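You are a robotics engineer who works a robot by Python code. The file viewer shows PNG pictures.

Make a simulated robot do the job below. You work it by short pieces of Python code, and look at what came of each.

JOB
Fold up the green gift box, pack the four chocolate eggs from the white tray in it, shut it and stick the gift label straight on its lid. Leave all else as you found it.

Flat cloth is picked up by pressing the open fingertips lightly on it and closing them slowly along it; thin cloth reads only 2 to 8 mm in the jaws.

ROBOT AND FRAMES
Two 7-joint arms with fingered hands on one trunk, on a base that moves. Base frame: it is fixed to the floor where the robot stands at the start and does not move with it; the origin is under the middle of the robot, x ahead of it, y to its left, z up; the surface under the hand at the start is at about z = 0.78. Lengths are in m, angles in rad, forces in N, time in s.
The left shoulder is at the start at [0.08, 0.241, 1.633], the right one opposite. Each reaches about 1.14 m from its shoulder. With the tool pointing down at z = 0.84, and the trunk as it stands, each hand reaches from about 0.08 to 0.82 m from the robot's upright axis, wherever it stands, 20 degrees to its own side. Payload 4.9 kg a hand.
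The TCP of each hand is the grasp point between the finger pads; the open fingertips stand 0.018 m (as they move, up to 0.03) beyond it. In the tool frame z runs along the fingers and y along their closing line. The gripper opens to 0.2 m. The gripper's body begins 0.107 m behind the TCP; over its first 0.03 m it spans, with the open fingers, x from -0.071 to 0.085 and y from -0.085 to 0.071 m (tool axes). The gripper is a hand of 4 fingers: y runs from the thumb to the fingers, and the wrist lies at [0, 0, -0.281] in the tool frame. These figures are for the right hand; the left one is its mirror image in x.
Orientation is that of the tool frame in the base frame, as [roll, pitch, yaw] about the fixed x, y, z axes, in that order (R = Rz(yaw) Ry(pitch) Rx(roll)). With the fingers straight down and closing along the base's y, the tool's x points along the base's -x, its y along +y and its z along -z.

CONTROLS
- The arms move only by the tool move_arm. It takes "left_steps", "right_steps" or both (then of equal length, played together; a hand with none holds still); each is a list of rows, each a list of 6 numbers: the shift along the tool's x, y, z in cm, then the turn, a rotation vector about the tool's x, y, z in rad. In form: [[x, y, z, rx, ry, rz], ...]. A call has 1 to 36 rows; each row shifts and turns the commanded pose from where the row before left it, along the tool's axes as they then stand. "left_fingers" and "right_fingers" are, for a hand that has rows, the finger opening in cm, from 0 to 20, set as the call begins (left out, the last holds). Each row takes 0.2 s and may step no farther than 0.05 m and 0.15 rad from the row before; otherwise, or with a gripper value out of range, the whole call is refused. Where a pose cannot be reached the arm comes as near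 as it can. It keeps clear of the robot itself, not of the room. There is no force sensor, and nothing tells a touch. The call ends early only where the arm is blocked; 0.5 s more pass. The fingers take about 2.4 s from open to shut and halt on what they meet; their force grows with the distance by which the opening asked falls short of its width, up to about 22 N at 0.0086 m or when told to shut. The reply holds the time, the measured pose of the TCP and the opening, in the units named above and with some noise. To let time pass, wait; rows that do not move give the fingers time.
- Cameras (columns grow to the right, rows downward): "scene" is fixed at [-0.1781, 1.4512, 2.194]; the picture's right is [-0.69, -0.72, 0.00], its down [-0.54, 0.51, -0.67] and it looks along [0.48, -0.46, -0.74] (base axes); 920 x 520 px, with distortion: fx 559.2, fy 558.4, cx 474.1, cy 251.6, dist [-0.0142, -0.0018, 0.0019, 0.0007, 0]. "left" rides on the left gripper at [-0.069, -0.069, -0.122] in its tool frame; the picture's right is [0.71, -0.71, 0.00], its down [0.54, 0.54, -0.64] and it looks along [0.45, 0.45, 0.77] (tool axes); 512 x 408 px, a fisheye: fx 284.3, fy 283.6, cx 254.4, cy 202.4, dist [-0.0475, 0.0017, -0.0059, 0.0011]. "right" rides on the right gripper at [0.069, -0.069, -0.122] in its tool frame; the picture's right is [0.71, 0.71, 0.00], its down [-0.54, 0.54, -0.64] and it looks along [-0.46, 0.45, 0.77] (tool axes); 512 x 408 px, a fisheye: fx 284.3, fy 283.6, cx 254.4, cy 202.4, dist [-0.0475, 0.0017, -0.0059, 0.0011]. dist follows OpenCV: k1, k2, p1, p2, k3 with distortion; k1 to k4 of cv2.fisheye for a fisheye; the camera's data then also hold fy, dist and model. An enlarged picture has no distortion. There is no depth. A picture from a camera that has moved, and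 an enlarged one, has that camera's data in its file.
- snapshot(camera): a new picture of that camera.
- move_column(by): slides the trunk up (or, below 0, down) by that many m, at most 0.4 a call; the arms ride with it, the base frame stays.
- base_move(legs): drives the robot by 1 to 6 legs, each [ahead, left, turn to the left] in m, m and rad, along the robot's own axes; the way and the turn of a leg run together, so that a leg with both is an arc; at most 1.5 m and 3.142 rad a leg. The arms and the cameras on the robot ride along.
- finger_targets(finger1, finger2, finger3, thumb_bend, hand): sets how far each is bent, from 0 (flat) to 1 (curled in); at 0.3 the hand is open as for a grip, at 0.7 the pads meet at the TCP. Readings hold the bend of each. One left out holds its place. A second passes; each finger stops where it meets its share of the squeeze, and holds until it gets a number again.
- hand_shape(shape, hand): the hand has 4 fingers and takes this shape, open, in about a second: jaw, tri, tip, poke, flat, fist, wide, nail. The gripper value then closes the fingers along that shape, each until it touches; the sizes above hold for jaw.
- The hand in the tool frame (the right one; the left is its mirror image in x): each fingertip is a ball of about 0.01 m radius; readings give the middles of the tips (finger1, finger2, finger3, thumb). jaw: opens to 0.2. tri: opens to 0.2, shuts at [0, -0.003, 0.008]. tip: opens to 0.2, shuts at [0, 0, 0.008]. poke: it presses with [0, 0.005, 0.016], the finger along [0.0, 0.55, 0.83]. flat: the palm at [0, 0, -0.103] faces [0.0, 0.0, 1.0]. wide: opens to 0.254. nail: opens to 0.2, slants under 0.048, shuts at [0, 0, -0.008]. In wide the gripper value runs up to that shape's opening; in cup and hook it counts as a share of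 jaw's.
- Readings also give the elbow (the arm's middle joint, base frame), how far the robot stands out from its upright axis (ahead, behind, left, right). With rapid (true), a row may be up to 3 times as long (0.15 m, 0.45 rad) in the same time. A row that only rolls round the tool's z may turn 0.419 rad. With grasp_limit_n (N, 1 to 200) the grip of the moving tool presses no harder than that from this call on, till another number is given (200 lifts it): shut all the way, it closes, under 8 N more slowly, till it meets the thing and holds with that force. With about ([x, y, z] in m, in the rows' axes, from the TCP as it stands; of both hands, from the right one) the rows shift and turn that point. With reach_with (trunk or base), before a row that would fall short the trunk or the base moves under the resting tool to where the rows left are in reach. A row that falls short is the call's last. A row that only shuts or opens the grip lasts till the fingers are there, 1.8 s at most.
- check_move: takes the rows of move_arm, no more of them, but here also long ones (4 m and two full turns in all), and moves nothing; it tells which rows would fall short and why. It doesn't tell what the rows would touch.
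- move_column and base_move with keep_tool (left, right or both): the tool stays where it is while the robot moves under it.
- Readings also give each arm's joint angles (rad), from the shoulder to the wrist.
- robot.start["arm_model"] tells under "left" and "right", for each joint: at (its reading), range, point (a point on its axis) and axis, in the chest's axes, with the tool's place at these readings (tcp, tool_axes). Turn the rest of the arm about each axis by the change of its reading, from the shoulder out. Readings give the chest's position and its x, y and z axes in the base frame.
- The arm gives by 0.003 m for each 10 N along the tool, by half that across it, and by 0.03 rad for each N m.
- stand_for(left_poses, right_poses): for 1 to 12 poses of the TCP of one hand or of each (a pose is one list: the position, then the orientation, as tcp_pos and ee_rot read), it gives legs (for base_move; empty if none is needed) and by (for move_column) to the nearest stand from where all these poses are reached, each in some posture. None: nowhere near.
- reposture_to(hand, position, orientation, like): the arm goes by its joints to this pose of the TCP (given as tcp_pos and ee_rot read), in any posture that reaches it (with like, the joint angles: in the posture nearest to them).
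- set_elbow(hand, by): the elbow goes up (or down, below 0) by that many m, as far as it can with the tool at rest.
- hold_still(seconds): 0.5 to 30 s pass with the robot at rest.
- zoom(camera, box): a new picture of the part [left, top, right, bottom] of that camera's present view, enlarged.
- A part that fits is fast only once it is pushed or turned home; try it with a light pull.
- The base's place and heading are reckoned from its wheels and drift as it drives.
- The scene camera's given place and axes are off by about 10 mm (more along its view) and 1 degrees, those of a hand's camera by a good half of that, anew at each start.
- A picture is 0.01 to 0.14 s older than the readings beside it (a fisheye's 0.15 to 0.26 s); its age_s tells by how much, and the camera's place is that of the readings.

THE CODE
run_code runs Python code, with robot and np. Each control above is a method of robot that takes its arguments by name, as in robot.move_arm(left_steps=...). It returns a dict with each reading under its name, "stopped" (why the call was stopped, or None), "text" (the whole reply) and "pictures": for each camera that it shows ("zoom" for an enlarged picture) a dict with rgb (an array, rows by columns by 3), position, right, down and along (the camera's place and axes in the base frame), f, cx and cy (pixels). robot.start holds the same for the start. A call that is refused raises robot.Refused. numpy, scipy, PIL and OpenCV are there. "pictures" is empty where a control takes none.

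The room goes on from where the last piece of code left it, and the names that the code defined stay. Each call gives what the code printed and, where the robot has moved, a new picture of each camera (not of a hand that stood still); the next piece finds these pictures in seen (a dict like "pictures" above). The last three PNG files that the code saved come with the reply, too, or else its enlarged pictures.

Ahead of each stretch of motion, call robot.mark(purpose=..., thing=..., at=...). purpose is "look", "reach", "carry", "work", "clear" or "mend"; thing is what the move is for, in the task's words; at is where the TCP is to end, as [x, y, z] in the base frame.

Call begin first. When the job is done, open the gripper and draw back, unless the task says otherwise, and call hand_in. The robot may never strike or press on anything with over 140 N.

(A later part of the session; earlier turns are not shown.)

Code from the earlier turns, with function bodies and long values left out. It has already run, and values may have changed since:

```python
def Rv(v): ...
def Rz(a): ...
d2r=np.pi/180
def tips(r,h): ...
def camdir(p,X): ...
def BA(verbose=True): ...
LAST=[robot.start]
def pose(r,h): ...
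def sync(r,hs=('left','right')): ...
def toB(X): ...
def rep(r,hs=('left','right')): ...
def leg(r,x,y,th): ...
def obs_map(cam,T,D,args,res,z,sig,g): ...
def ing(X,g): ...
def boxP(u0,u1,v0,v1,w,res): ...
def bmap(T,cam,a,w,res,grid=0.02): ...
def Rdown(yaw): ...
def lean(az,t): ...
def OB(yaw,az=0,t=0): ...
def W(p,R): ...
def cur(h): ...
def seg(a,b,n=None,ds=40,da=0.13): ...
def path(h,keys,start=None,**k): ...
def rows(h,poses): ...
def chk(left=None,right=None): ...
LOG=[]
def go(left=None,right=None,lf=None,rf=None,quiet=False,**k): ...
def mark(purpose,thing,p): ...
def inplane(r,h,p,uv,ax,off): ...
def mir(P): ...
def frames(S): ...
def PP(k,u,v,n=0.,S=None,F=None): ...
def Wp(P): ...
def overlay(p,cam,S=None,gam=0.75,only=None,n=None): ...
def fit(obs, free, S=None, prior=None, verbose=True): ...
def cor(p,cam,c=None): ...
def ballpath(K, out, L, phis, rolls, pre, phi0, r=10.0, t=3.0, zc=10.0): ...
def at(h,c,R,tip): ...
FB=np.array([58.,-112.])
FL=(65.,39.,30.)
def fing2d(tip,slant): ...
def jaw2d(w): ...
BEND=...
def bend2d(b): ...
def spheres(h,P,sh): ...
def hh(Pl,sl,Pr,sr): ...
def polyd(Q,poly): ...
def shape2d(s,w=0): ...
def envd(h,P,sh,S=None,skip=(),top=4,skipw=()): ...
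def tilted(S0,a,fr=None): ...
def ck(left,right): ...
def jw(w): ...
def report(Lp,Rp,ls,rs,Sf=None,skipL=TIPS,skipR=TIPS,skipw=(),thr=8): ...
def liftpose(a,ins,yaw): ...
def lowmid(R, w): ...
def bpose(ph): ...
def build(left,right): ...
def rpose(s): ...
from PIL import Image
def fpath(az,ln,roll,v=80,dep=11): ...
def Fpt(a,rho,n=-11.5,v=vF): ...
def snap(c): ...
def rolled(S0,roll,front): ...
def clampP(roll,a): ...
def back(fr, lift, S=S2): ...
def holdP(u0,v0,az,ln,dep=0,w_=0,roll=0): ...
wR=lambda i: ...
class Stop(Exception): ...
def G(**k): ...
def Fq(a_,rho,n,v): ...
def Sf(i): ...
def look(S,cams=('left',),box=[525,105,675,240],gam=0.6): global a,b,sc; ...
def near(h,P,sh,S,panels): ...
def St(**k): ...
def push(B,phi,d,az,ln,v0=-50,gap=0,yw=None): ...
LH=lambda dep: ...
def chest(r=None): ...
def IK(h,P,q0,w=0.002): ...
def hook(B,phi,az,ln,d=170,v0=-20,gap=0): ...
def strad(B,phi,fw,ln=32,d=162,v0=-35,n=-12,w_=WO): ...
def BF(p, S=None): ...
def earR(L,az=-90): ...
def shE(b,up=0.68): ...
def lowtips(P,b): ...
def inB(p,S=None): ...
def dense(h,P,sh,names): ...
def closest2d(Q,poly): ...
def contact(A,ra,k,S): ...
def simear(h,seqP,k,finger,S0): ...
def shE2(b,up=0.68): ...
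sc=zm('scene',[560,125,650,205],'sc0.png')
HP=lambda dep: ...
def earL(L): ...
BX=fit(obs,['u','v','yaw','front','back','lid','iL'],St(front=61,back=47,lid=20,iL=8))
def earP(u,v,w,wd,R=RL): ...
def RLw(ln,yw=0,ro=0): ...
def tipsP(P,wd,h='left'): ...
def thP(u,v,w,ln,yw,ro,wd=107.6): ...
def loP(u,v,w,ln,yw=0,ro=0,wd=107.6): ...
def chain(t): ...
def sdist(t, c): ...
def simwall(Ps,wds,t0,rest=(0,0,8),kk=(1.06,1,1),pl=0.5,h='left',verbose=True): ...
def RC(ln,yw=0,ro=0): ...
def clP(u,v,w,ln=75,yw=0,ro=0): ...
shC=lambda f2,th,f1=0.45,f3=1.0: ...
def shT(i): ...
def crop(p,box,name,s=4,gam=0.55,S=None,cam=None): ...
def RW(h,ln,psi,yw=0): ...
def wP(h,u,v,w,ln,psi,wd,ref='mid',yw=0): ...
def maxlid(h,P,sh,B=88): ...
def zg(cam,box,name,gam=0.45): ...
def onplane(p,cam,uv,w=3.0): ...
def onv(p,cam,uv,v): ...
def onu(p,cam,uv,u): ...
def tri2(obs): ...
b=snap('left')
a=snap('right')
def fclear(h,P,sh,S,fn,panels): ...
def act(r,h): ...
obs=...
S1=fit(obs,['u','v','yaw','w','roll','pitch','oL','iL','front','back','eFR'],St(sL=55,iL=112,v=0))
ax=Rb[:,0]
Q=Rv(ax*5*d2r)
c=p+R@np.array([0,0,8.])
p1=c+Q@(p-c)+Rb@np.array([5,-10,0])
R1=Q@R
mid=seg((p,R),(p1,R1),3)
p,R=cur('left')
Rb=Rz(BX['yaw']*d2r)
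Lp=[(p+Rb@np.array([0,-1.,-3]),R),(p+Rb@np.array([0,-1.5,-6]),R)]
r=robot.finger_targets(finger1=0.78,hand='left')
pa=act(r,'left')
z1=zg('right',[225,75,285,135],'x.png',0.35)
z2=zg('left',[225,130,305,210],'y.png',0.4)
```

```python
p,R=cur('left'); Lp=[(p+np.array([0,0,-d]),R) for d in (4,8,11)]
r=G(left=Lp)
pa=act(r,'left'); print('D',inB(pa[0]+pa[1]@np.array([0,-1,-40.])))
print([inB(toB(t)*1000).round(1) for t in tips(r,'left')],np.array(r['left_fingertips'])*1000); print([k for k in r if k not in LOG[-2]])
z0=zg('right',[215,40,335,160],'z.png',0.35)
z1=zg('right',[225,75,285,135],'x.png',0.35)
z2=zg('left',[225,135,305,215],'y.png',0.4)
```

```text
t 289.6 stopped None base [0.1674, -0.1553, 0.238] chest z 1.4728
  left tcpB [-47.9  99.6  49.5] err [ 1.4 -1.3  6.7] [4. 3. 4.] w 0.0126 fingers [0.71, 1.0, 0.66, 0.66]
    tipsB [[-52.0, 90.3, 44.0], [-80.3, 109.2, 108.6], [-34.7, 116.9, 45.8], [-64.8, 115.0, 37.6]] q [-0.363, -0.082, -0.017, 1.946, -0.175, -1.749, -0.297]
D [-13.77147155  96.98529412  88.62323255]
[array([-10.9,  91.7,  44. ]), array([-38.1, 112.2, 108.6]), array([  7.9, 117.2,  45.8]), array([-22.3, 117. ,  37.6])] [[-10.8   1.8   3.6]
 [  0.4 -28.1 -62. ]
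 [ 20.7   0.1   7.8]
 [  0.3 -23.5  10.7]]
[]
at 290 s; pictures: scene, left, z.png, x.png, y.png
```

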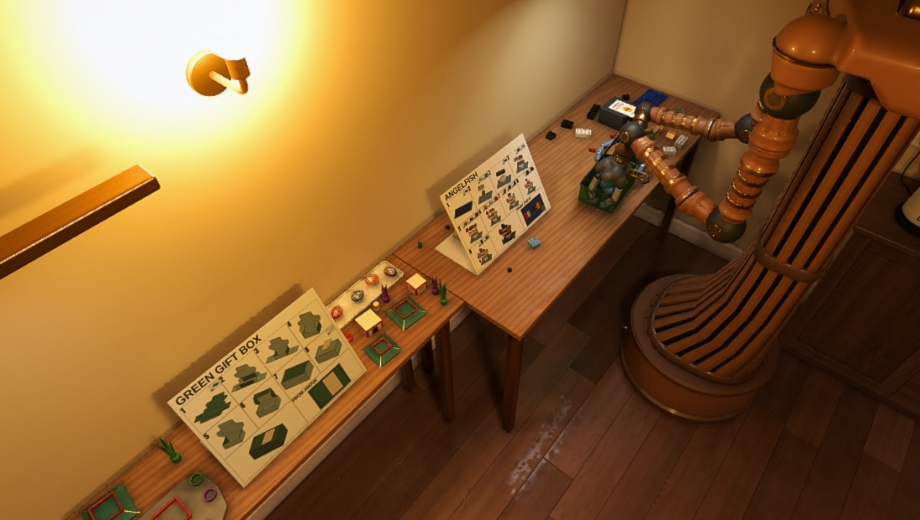

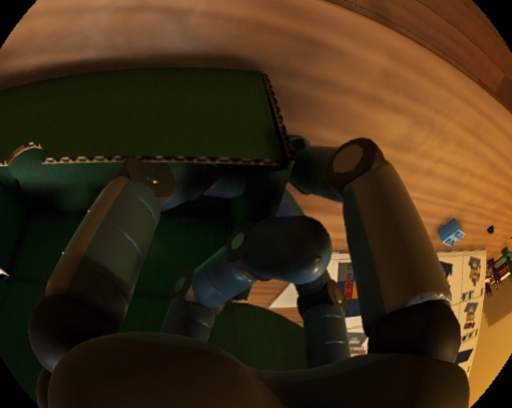

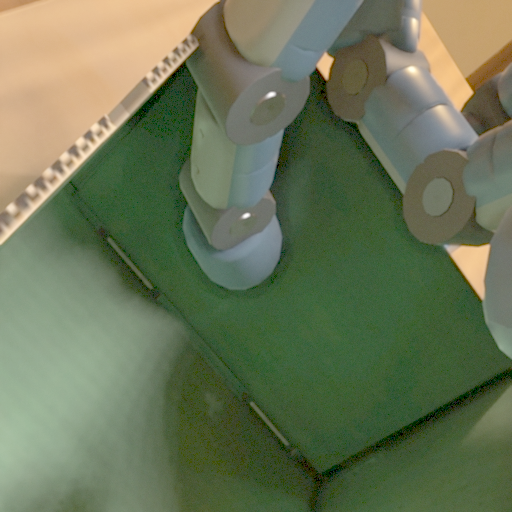

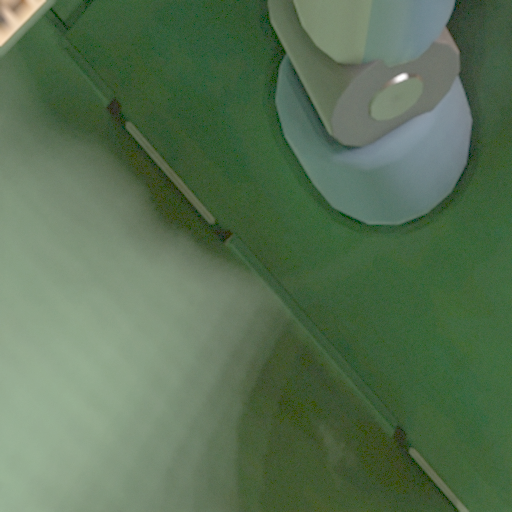

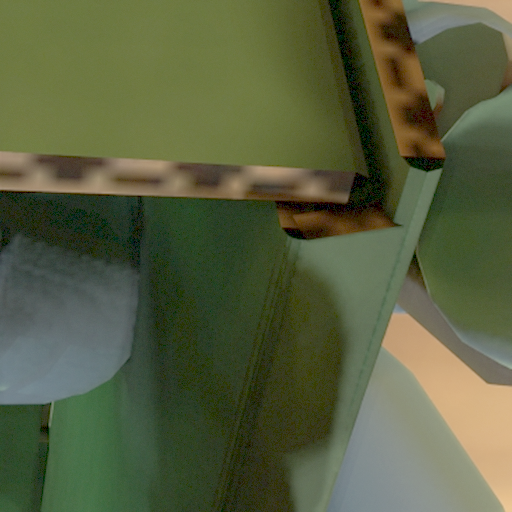

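```python
p,R=cur('left'); Rb=Rz(BX['yaw']*d2r); Lp=[(p+Rb@np.array([0,d*0.15,-d]),R) for d in (4,8)]
r=G(left=Lp)
pa=act(r,'left'); print('D',inB(pa[0]+pa[1]@np.array([0,-1,-40.])))
print([inB(toB(t)*1000).round(1) for t in tips(r,'left')],np.array(r['left_fingertips'])*1000); print([k for k in r if k not in LOG[-2]])
z0=zg('right',[215,40,335,160],'z.png',0.35)
z1=zg('right',[225,75,285,135],'x.png',0.35)
z2=zg('left',[225,135,305,215],'y.png',0.4)
```

```text
t 290.9 stopped None base [0.1674, -0.1553, 0.238] chest z 1.4731
  left tcpB [-46.4  97.8  46.1] err [ 2.9 -4.3 11.3] [ 5.  2. -2.] w 0.0154 fingers [0.71, 1.0, 0.65, 0.64]
    tipsB [[-50.7, 88.8, 40.4], [-79.7, 107.6, 110.0], [-34.5, 115.0, 41.1], [-66.6, 114.5, 36.4]] q [-0.361, -0.08, -0.019, 1.934, -0.175, -1.738, -0.297]
D [-12.51173028  95.11864832  85.20794363]
[array([-9.7, 90.1, 40.4]), array([-37.6, 110.5, 110. ]), array([  8. , 115.3,  41.1]), array([-24. , 116.7,  36.4])] [[-10.7   1.6   3.8]
 [  0.9 -28.5 -66.9]
 [ 19.6  -1.    8.9]
 [ -0.2 -26.7   8.2]]
[]
at 291 s; pictures: scene, left, z.png, x.png, y.png
```

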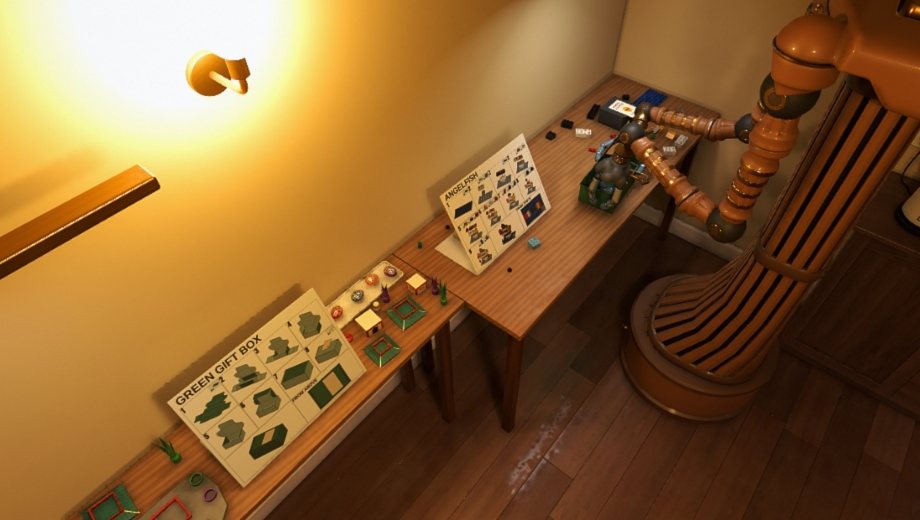

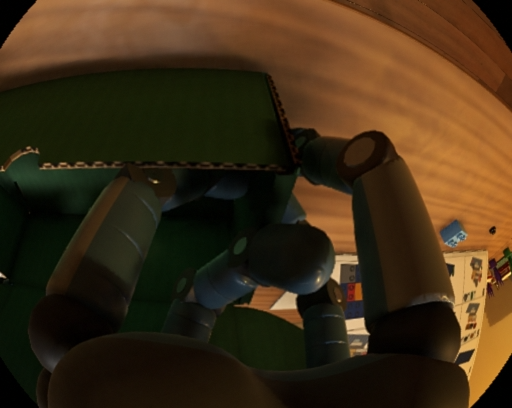

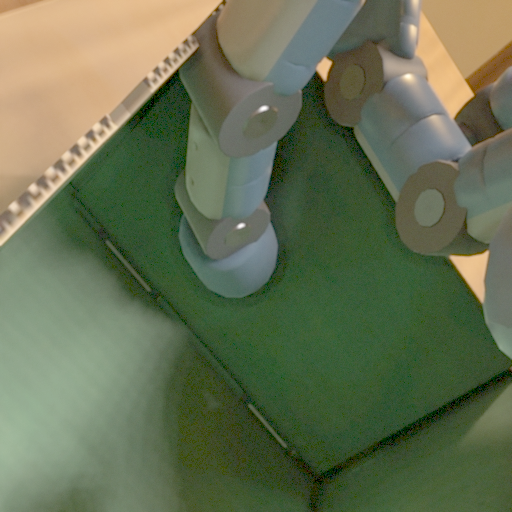

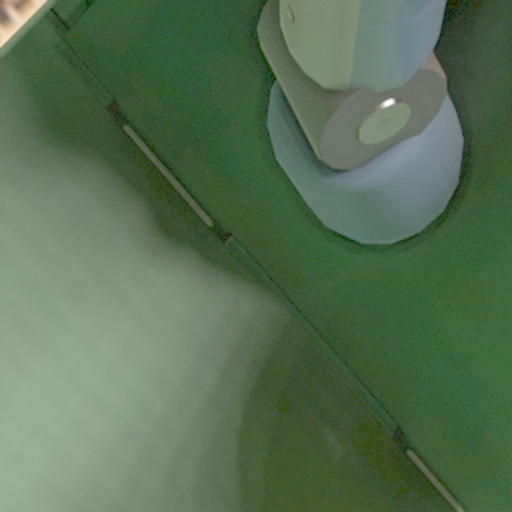

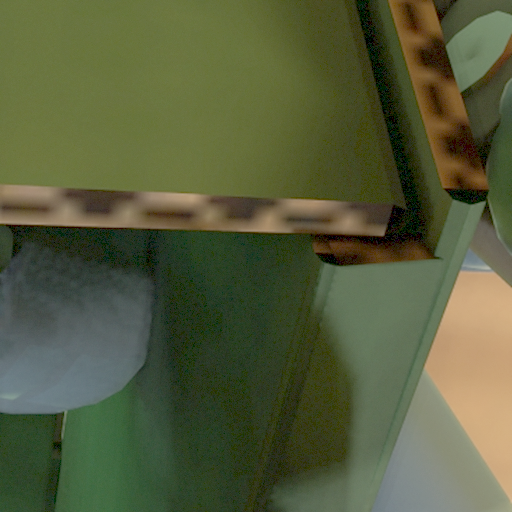

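```python
print(BX)
p1=zg('right',[215,40,335,160],'a.png',0.6)
p2=zg('left',[225,135,305,215],'b.png',0.6)
p3=zg('right',[225,75,285,135],'c.png',0.6)
```

```text
{'front': 90, 'back': 90, 'lid': 22, 'tuck': 0.0, 'eFL': 90, 'eBL': 90, 'dL': 0.0, 'oL': 90, 'sL': 60, 'iL': 118, 'eFR': np.float64(70.68397461236502), 'eBR': np.float64(63.15586600266543), 'dR': 0.0, 'oR': 0.0, 'sR': 0.0, 'iR': 0.0, 'u': np.float64(-35.90869393799704), 'v': np.float64(-0.585343714763282), 'yaw': np.float64(3.267905692202138), 'w': 0, 'pitch': 0, 'roll': 0}
at 291 s; pictures: a.png, b.png, c.png
```

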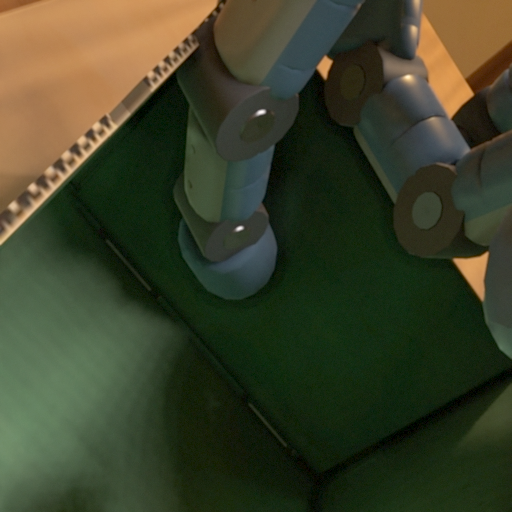

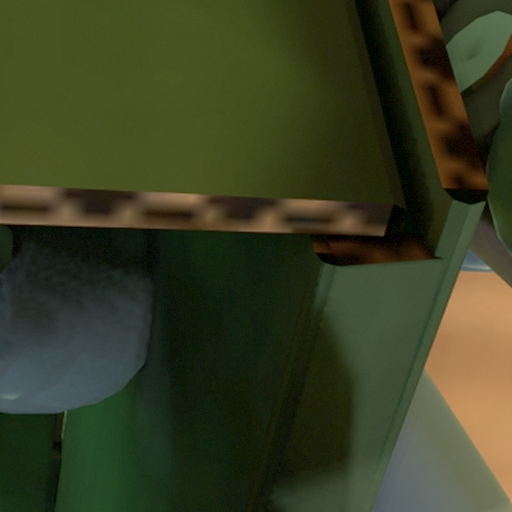

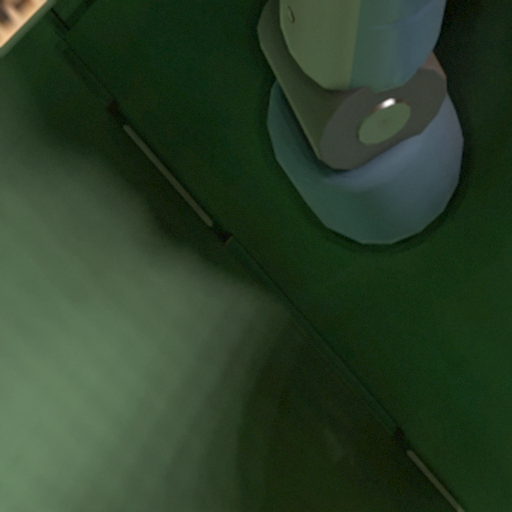

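```python
rep(LAST[0])
look(BX,('left','right'))
```

```text
t 290.9 stopped None base [0.1674, -0.1553, 0.238] chest z 1.4731
  left tcpB [-46.4  97.8  46.1] err [ 2.9 -4.3 11.3] [ 5.  2. -2.] w 0.0154 fingers [0.71, 1.0, 0.65, 0.64]
    tipsB [[-50.7, 88.8, 40.4], [-79.7, 107.6, 110.0], [-34.5, 115.0, 41.1], [-66.6, 114.5, 36.4]] q [-0.361, -0.08, -0.019, 1.934, -0.175, -1.738, -0.297]
  right tcpB [-38.1 -90.9  68.3] err [-0.  -1.3 -1.8] [ 2. -2.  2.] w 0.0831 fingers [0.45, 0.39, 1.0, 0.47]
    tipsB [[-42.3, -64.4, 135.6], [47.2, -72.5, 66.5], [-31.7, -138.6, 108.2], [-106.2, -92.4, 66.8]] q [0.82, 0.113, -0.705, 1.307, 1.339, -1.772, -0.244]
at 291 s; pictures: o1.png, o3.png, o2.png
```

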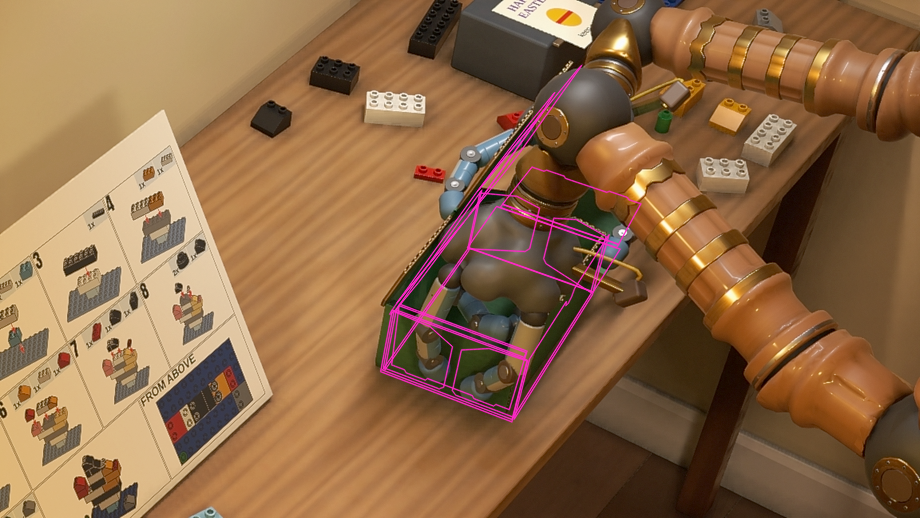

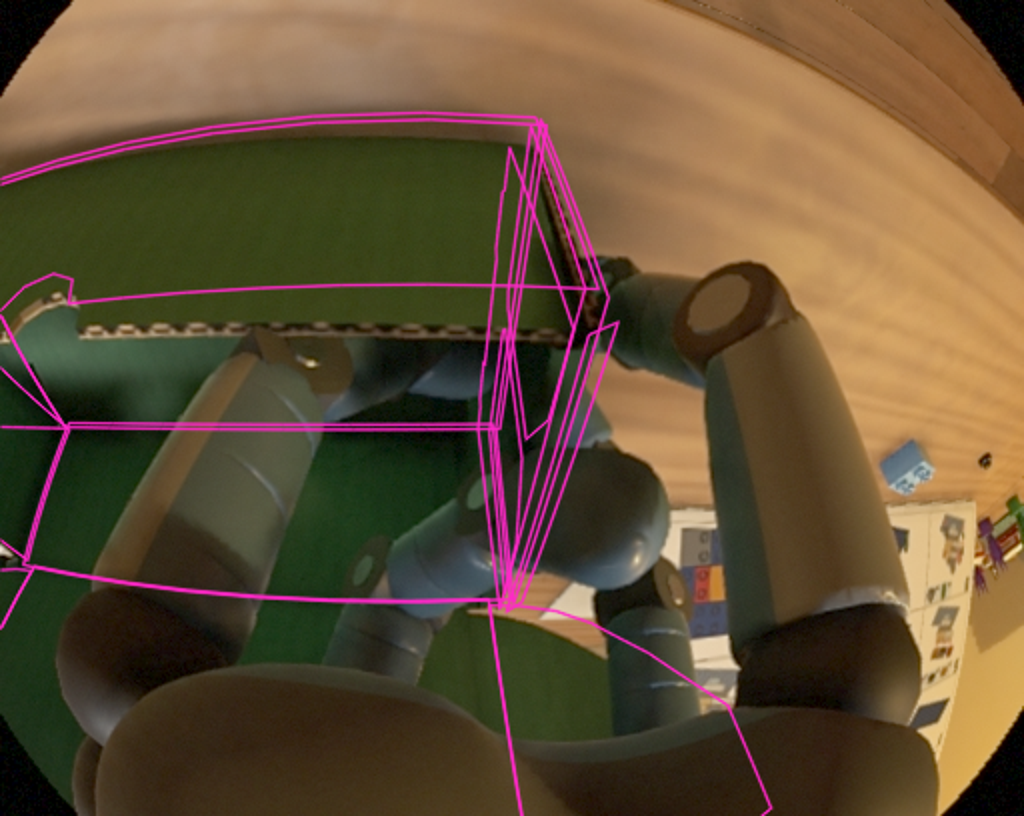

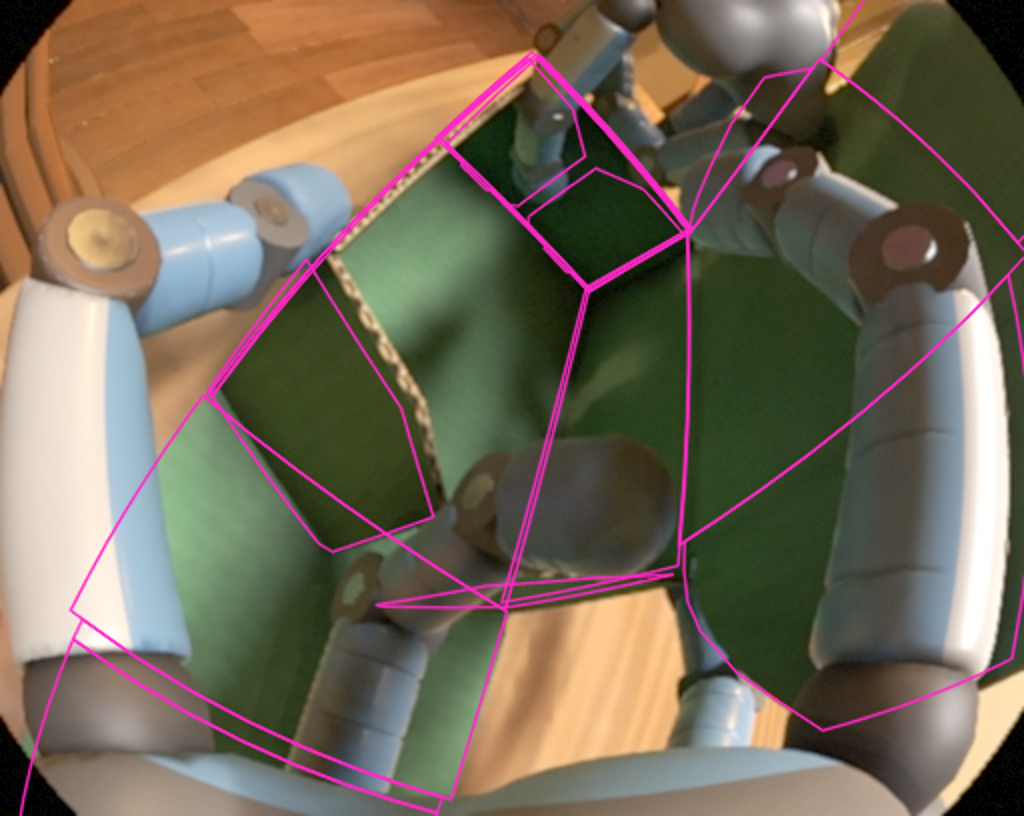

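```python
before=zg('right',[225,75,285,135],'a.png',0.5)
P=cur('left'); print(P[0])
mark('work','left side wall: press tabs home',P[0]+[0,0,-4])
r=G(left=[(P[0]+[0,0,-2],P[1]),(P[0]+[0,0,-4],P[1]),(P[0]+[0,0,-4],P[1])]); rep(r)
after=zg('right',[225,75,285,135],'b.png',0.5)
p2=zg('left',[225,135,305,215],'c.png',0.6)
```

```text
[-49.36461306 102.07550644  34.83596898]
t 292.1 stopped None base [0.1674, -0.1552, 0.238] chest z 1.4732
  left tcpB [-46.1  98.9  41.8] err [ 3.3 -3.1 11. ] [6. 9. 1.] w 0.0126 fingers [0.71, 1.0, 0.66, 0.68]
    tipsB [[-49.0, 89.8, 36.6], [-77.3, 105.0, 108.0], [-34.0, 115.1, 37.3], [-62.0, 113.1, 32.6]] q [-0.361, -0.079, -0.017, 1.923, -0.175, -1.737, -0.297]
t 292.1 stopped None base [0.1674, -0.1552, 0.238] chest z 1.4732
  left tcpB [-46.1  98.9  41.8] err [ 3.3 -3.1 11. ] [6. 9. 1.] w 0.0126 fingers [0.71, 1.0, 0.66, 0.68]
    tipsB [[-49.0, 89.8, 36.6], [-77.3, 105.0, 108.0], [-34.0, 115.1, 37.3], [-62.0, 113.1, 32.6]] q [-0.361, -0.079, -0.017, 1.923, -0.175, -1.737, -0.297]
  right tcpB [-38.2 -90.7  68.6] err [-0.1 -1.  -1.5] [ 2. -3.  2.] w 0.0831 fingers [0.45, 0.39, 1.0, 0.47]
    tipsB [[-42.4, -64.2, 135.9], [47.1, -72.3, 66.9], [-31.7, -138.4, 108.5], [-106.2, -92.2, 67.0]] q [0.82, 0.115, -0.705, 1.309, 1.339, -1.773, -0.244]
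at 292 s; pictures: scene, left, a.png, b.png, c.png
```

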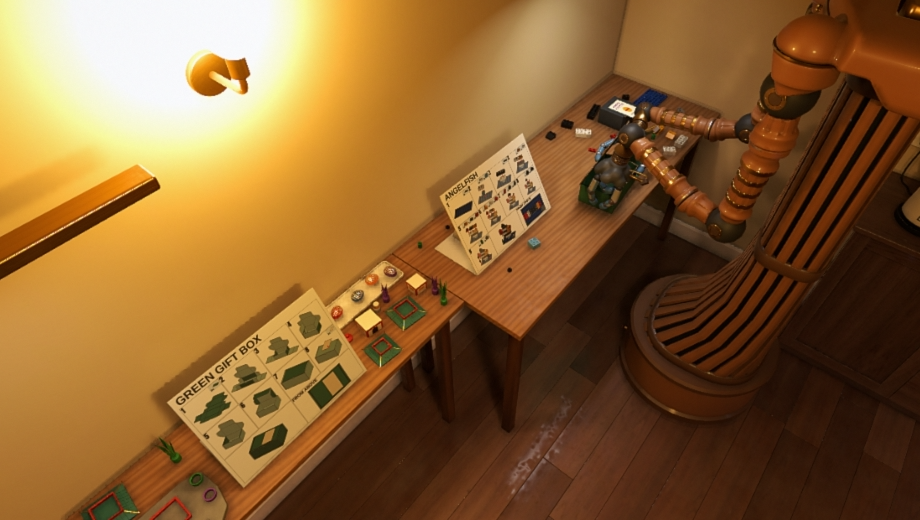

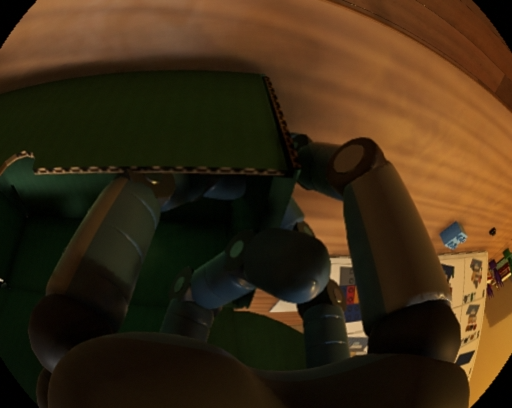

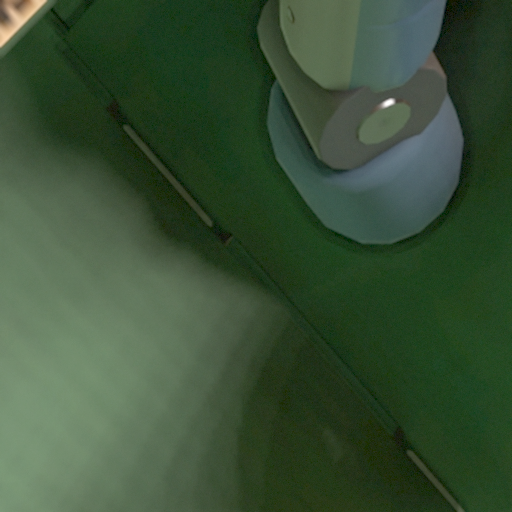

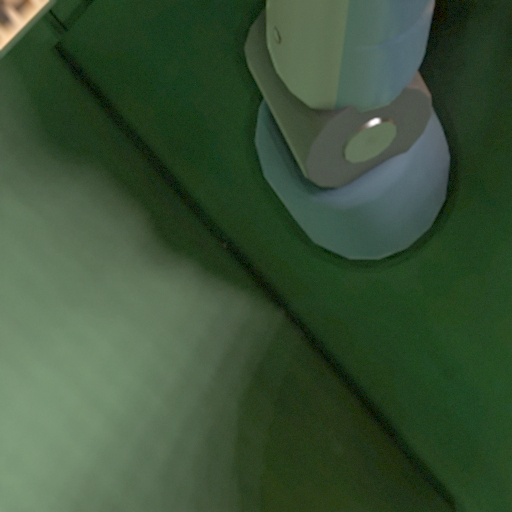

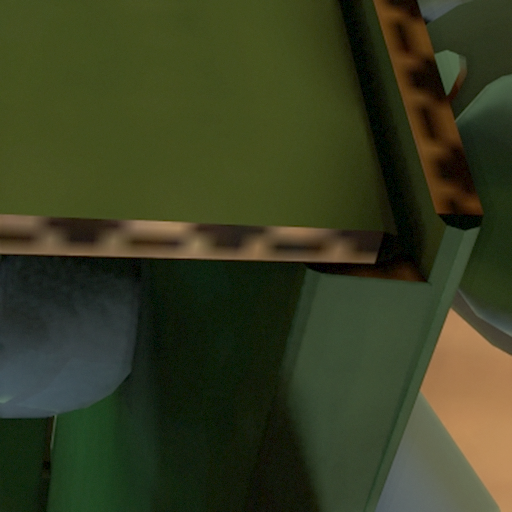

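```python
def leanof(R):
    z=R[:,2]@Rz(BX['yaw']*d2r); return np.degrees(np.arctan2(-z[1],-z[2])).round(1),np.degrees(np.arcsin(z[0])).round(1)
for r in LOG[-42:]:
    p,R=act(r,'left'); T=np.array([inB(x) for x in toB(tips(r,'left'))*1000])
    print(r.get('t'),inB(p).round(0),leanof(R),r['left_shape'],r['left_grip_width'],r['left_bend'],T.round(0).astype(int).tolist())
print(BEND,FB,FL)
b=snap('left'); a=snap('right')
Image.fromarray((255*(a['rgb']/255.)**0.55).astype(np.uint8)).resize((1024,816),Image.LANCZOS).save('a.png')
Image.fromarray((255*(b['rgb']/255.)**0.55).astype(np.uint8)).resize((1024,816),Image.LANCZOS).save('b.png')
sc=zg('scene',[565,140,645,220],'c.png',0.6)
```

```text
208.8 [-25. 185. 121.] (np.float64(81.9), np.float64(4.5)) wide 0.252 [0.13, 0.13, 0.1, 0.0] [[-119, 172, 216], [70, 187, 216], [72, 215, 25], [-123, 202, 27]]
210.1 [-20. 154. 109.] (np.float64(86.0), np.float64(4.6)) wide 0.252 [0.13, 0.13, 0.11, 0.0] [[-115, 148, 205], [74, 163, 205], [76, 178, 12], [-118, 165, 14]]
211.8 [-20. 155. 109.] (np.float64(85.7), np.float64(4.5)) wide 0.1452 [0.46, 0.46, 0.4, 0.34] [[-65, 134, 154], [28, 141, 155], [37, 150, 49], [-83, 141, 45]]
213.3 [-20. 161.  88.] (np.float64(86.2), np.float64(4.6)) wide 0.1306 [0.46, 0.46, 0.44, 0.43] [[-68, 145, 139], [31, 153, 137], [34, 161, 33], [-75, 152, 33]]
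214.6 [-23. 144.  80.] (np.float64(85.7), np.float64(4.3)) wide 0.1 [0.53, 0.53, 0.51, 0.49] [[-60, 130, 118], [16, 137, 118], [18, 144, 39], [-66, 137, 36]]
216.8 [-20. 101.  81.] (np.float64(86.0), np.float64(4.5)) wide 0.1076 [0.48, 0.48, 0.49, 0.48] [[-64, 86, 125], [26, 93, 125], [25, 99, 37], [-65, 94, 36]]
219.2 [-74. 290.  56.] (np.float64(68.3), np.float64(25.0)) wide 0.1088 [0.48, 0.48, 0.48, 0.48] [[-114, 248, 86], [-32, 282, 105], [-26, 317, 22], [-108, 283, 2]]
220.9 [-39. 253.  98.] (np.float64(74.2), np.float64(16.2)) wide 0.1107 [0.48, 0.48, 0.48, 0.47] [[-77, 220, 140], [10, 247, 140], [4, 270, 52], [-85, 244, 51]]
223.4 [-26. 118.  92.] (np.float64(69.8), np.float64(4.1)) wide 0.1099 [0.48, 0.48, 0.48, 0.48] [[-70, 91, 132], [21, 98, 132], [20, 129, 44], [-73, 123, 46]]
225.1 [-23. 103.  86.] (np.float64(35.6), np.float64(2.8)) wide 0.081 [0.53, 0.54, 0.54, 0.54] [[-55, 64, 100], [13, 70, 101], [12, 129, 60], [-60, 124, 58]]
226.9 [-22. 109.  86.] (np.float64(42.4), np.float64(3.6)) wide 0.0668 [0.57, 0.57, 0.62, 0.58] [[-49, 80, 103], [8, 82, 104], [0, 125, 66], [-49, 122, 65]]
231.3 [-22. 109.  86.] (np.float64(42.5), np.float64(3.3)) wide 0.0665 [0.57, 0.57, 0.57, 0.57] [[-51, 78, 100], [11, 84, 101], [7, 128, 60], [-54, 124, 59]]
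232.6 [-25. 113.  88.] (np.float64(42.2), np.float64(3.1)) wide 0.0655 [0.58, 0.58, 0.57, 0.57] [[-52, 83, 102], [7, 87, 102], [5, 132, 62], [-56, 128, 62]]
238.4 [-22.  97.  82.] (np.float64(12.9), np.float64(19.4)) wide 0.0661 [0.57, 0.57, 0.57, 0.57] [[-47, 62, 72], [11, 70, 92], [9, 128, 77], [-49, 122, 58]]
241.1 [-15. 106.  56.] (np.float64(-1.6), np.float64(13.1)) wide 0.0501 [0.7, 0.7, 0.69, 0.61] [[-23, 90, 55], [-2, 94, 59], [-3, 124, 58], [-34, 121, 50]]
242.6 [-15. 109.  53.] (np.float64(-1.5), np.float64(13.2)) wide 0.0483 [0.71, 0.71, 0.7, 0.61] [[-23, 95, 51], [-4, 97, 57], [-7, 123, 55], [-32, 123, 50]]
244.1 [-11. 109.  31.] (np.float64(-1.2), np.float64(10.4)) wide 0.0443 [0.69, 0.69, 0.68, 0.61] [[-20, 95, 26], [4, 96, 31], [1, 125, 31], [-28, 124, 23]]
245.6 [-10. 112.  27.] (np.float64(-1.1), np.float64(10.4)) wide 0.0371 [0.71, 0.71, 0.71, 0.63] [[-17, 102, 24], [0, 101, 28], [-4, 124, 27], [-23, 123, 23]]
246.7 [-11. 110.  26.] (np.float64(-1.1), np.float64(10.4)) wide 0.0389 [0.71, 0.71, 0.71, 0.63] [[-18, 99, 23], [-1, 100, 27], [-3, 123, 27], [-26, 123, 22]]
248.0 [-11. 110.  23.] (np.float64(-1.0), np.float64(10.4)) wide 0.0387 [0.72, 0.72, 0.71, 0.63] [[-17, 99, 22], [-2, 101, 25], [-5, 123, 24], [-24, 122, 20]]
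249.3 [-10. 109.  22.] (np.float64(-11.4), np.float64(9.8)) wide 0.0393 [0.72, 0.72, 0.71, 0.63] [[-15, 98, 19], [-1, 99, 22], [-5, 125, 25], [-24, 122, 20]]
250.6 [-11. 110.  19.] (np.float64(-11.9), np.float64(9.5)) wide 0.0376 [0.7, 0.68, 0.67, 0.62] [[-19, 98, 14], [4, 99, 16], [2, 127, 20], [-30, 128, 14]]
253.2 [-11. 110.  48.] (np.float64(-1.1), np.float64(10.2)) wide 0.0512 [0.6, 0.6, 0.6, 0.6] [[-32, 82, 36], [17, 88, 44], [12, 137, 44], [-35, 132, 36]]
255.3 [-26. 110. 100.] (np.float64(44.8), np.float64(13.5)) wide 0.0669 [0.57, 0.56, 0.56, 0.57] [[-57, 80, 108], [3, 85, 122], [10, 131, 80], [-52, 124, 66]]
260.1 [-12. 113.  61.] (np.float64(-1.1), np.float64(10.5)) fingers 0.0407 [0.6, 0.98, 0.57, 0.57] [[-31, 86, 48], [-43, 129, 110], [16, 147, 59], [-44, 140, 47]]
263.1 [-11. 113.  52.] (np.float64(-1.0), np.float64(10.4)) fingers 0.0132 [0.64, 1.0, 0.67, 0.69] [[-21, 98, 37], [-42, 129, 107], [2, 127, 46], [-25, 127, 39]]
264.0 [-11. 115.  49.] (np.float64(-1.1), np.float64(10.3)) fingers 0.0106 [0.64, 1.0, 0.67, 0.66] [[-21, 102, 35], [-42, 132, 105], [1, 129, 43], [-22, 127, 40]]
264.9 [-10. 113.  45.] (np.float64(-1.0), np.float64(10.4)) fingers 0.0112 [0.65, 1.0, 0.67, 0.68] [[-20, 99, 31], [-42, 130, 105], [3, 127, 39], [-23, 126, 33]]
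268.3 [-12. 112.  64.] (np.float64(-1.0), np.float64(10.3)) fingers 0.0253 [0.61, 1.0, 0.62, 0.62] [[-31, 90, 48], [-41, 126, 117], [8, 134, 60], [-33, 130, 51]]
269.6 [-12. 112.  55.] (np.float64(-1.0), np.float64(10.2)) fingers 0.0253 [0.61, 1.0, 0.62, 0.62] [[-28, 89, 37], [-42, 127, 108], [7, 134, 51], [-32, 129, 44]]
273.3 [-10. 113.  47.] (np.float64(-1.0), np.float64(10.3)) fingers 0.0186 [0.64, 1.0, 0.67, 0.67] [[-14, 92, 33], [-41, 130, 105], [2, 127, 41], [-23, 124, 37]]
274.2 [-12. 112.  50.] (np.float64(-0.9), np.float64(10.4)) fingers 0.0179 [0.65, 1.0, 0.67, 0.67] [[-13, 92, 37], [-42, 128, 105], [0, 126, 45], [-24, 123, 40]]
276.3 [ -9. 111.  48.] (np.float64(-0.7), np.float64(10.0)) fingers 0.0121 [0.69, 1.0, 0.67, 0.66] [[-11, 100, 38], [-40, 129, 108], [3, 126, 41], [-23, 124, 38]]
277.4 [-13. 114.  51.] (np.float64(-0.8), np.float64(10.0)) fingers 0.0106 [0.67, 1.0, 0.67, 0.7] [[-14, 98, 40], [-43, 130, 105], [-1, 127, 45], [-23, 123, 43]]
280.8 [-11. 113.  45.] (np.float64(-0.4), np.float64(10.4)) fingers 0.0085 [0.68, 1.0, 0.68, 0.7] [[-8, 96, 35], [-42, 131, 101], [0, 122, 39], [-17, 118, 39]]
281.7 [-12. 113.  47.] (np.float64(-0.4), np.float64(10.4)) fingers 0.0093 [0.67, 1.0, 0.68, 0.7] [[-10, 96, 37], [-43, 130, 102], [-1, 122, 40], [-17, 118, 39]]
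284.0 [-11. 114.  56.] (np.float64(-0.8), np.float64(10.2)) fingers 0.0338 [0.6, 1.0, 0.63, 0.63] [[-22, 83, 42], [-41, 129, 109], [7, 135, 51], [-30, 130, 45]]
285.6 [ -7. 102.  58.] (np.float64(-5.9), np.float64(10.2)) fingers 0.0274 [0.62, 1.0, 0.63, 0.63] [[-19, 81, 42], [-37, 113, 112], [11, 124, 55], [-27, 122, 46]]
287.6 [ -6. 100.  54.] (np.float64(-5.6), np.float64(9.9)) fingers 0.0202 [0.65, 1.0, 0.66, 0.66] [[-16, 84, 42], [-37, 113, 108], [7, 117, 49], [-24, 118, 41]]
289.6 [ -6. 101.  49.] (np.float64(-6.3), np.float64(9.7)) fingers 0.0126 [0.71, 1.0, 0.66, 0.66] [[-11, 92, 44], [-38, 112, 109], [8, 117, 46], [-22, 117, 38]]
290.9 [-5. 99. 46.] (np.float64(-6.3), np.float64(9.8)) fingers 0.0154 [0.71, 1.0, 0.65, 0.64] [[-10, 90, 40], [-38, 111, 110], [8, 115, 41], [-24, 117, 36]]
292.1 [ -4. 100.  42.] (np.float64(-6.4), np.float64(9.5)) fingers 0.0126 [0.71, 1.0, 0.66, 0.68] [[-8, 91, 37], [-35, 108, 108], [8, 115, 37], [-20, 115, 33]]
{0: ((145, -12.5), -36), 0.27: ((114, 7.7), -8), 0.3: ((110, 8), -4), 0.48: ((60, 17), 34), 0.7: ((10, 8), 48), 0.76: ((0.7, -4), 62), 0.84: ((-15, -20), 82), 0.92: ((-27, -38), 103), 1.0: ((-26, -56), 125)} [  58. -112.] (65.0, 39.0, 30.0)
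at 292 s; pictures: a.png, b.png, c.png
```

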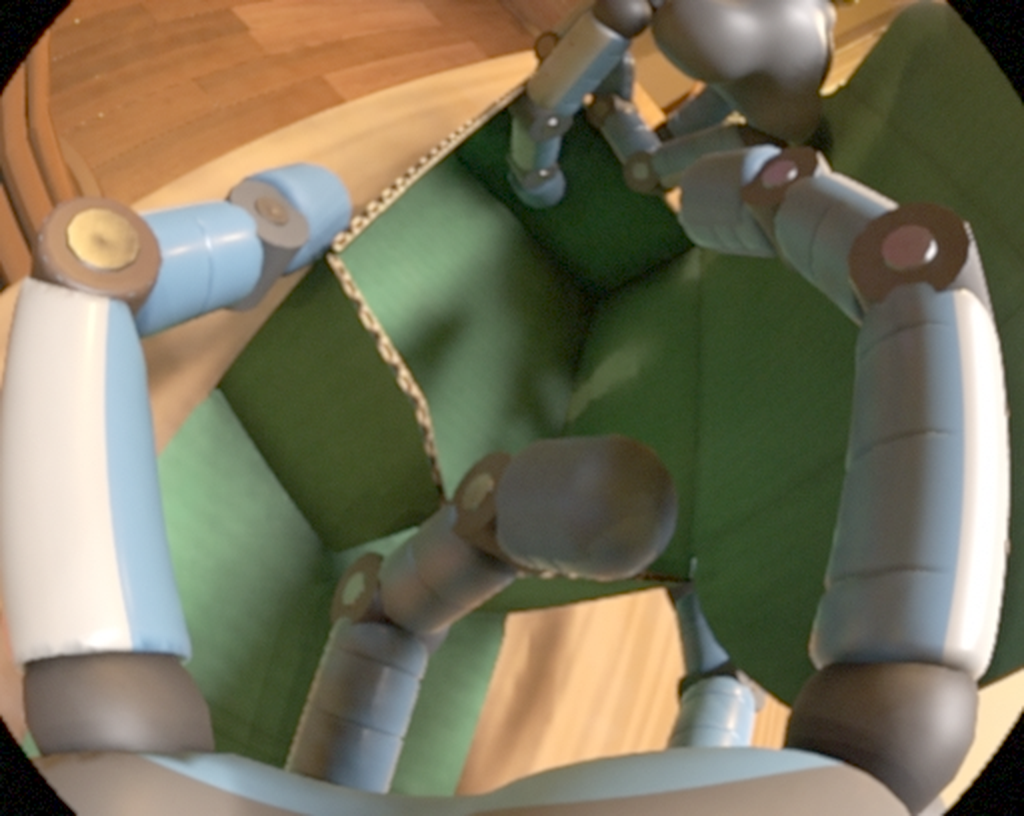

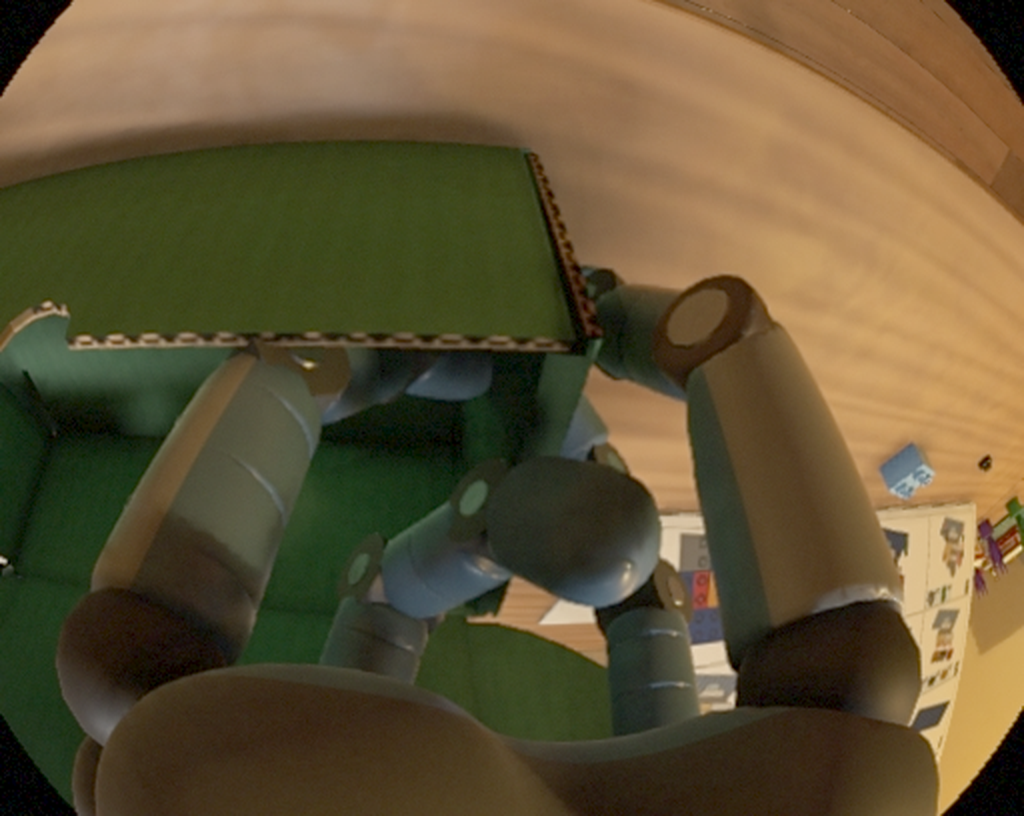

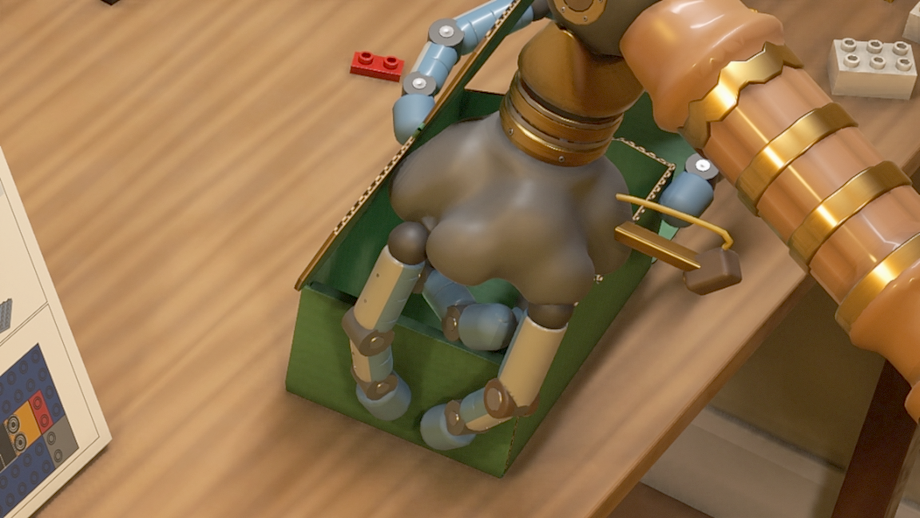

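```python
S=St(oL=90,sL=90,iL=90)
obs=[('left',b,(265,76),'oL',(-67.5,108,-1.5)),('left',b,(300,168.5),'oL',(-67.5,186.5,-1.5)),
('scene',sc,(286,389),'oL',(67.5,108,-1.5)),('scene',sc,(503,478),'oL',(-67.5,108,-1.5)),
('right',a,(299,149),'base',(65,99.5,1.5)),('right',a,(109,195.5),'base',(-67,-106,1.5)),('right',a,(251.5,307.5),'base',(67.5,-107,1.5)),
('right',a,(166,128),'front',(-143.5,-105,0))]
S=fit(obs,['u','v','yaw','front'],S)
S2=fit([o for o in obs if o[0]!='scene'],['u','v','yaw','front','oL'],S)
look(S2,('left','right'))
```

```text
{'u': -30.8, 'v': -1.8, 'yaw': 1.8, 'front': 90.8} res [3.9 1.8 2.  1.  5.8 2.5 2.3 1.8]
{'u': -30.7, 'v': -0.6, 'yaw': 1.8, 'front': 90.6, 'oL': 92.2} res [4.7 0.2 5.2 1.4 2.4 1. ]
at 292 s; pictures: o1.png, o3.png, o2.png
```

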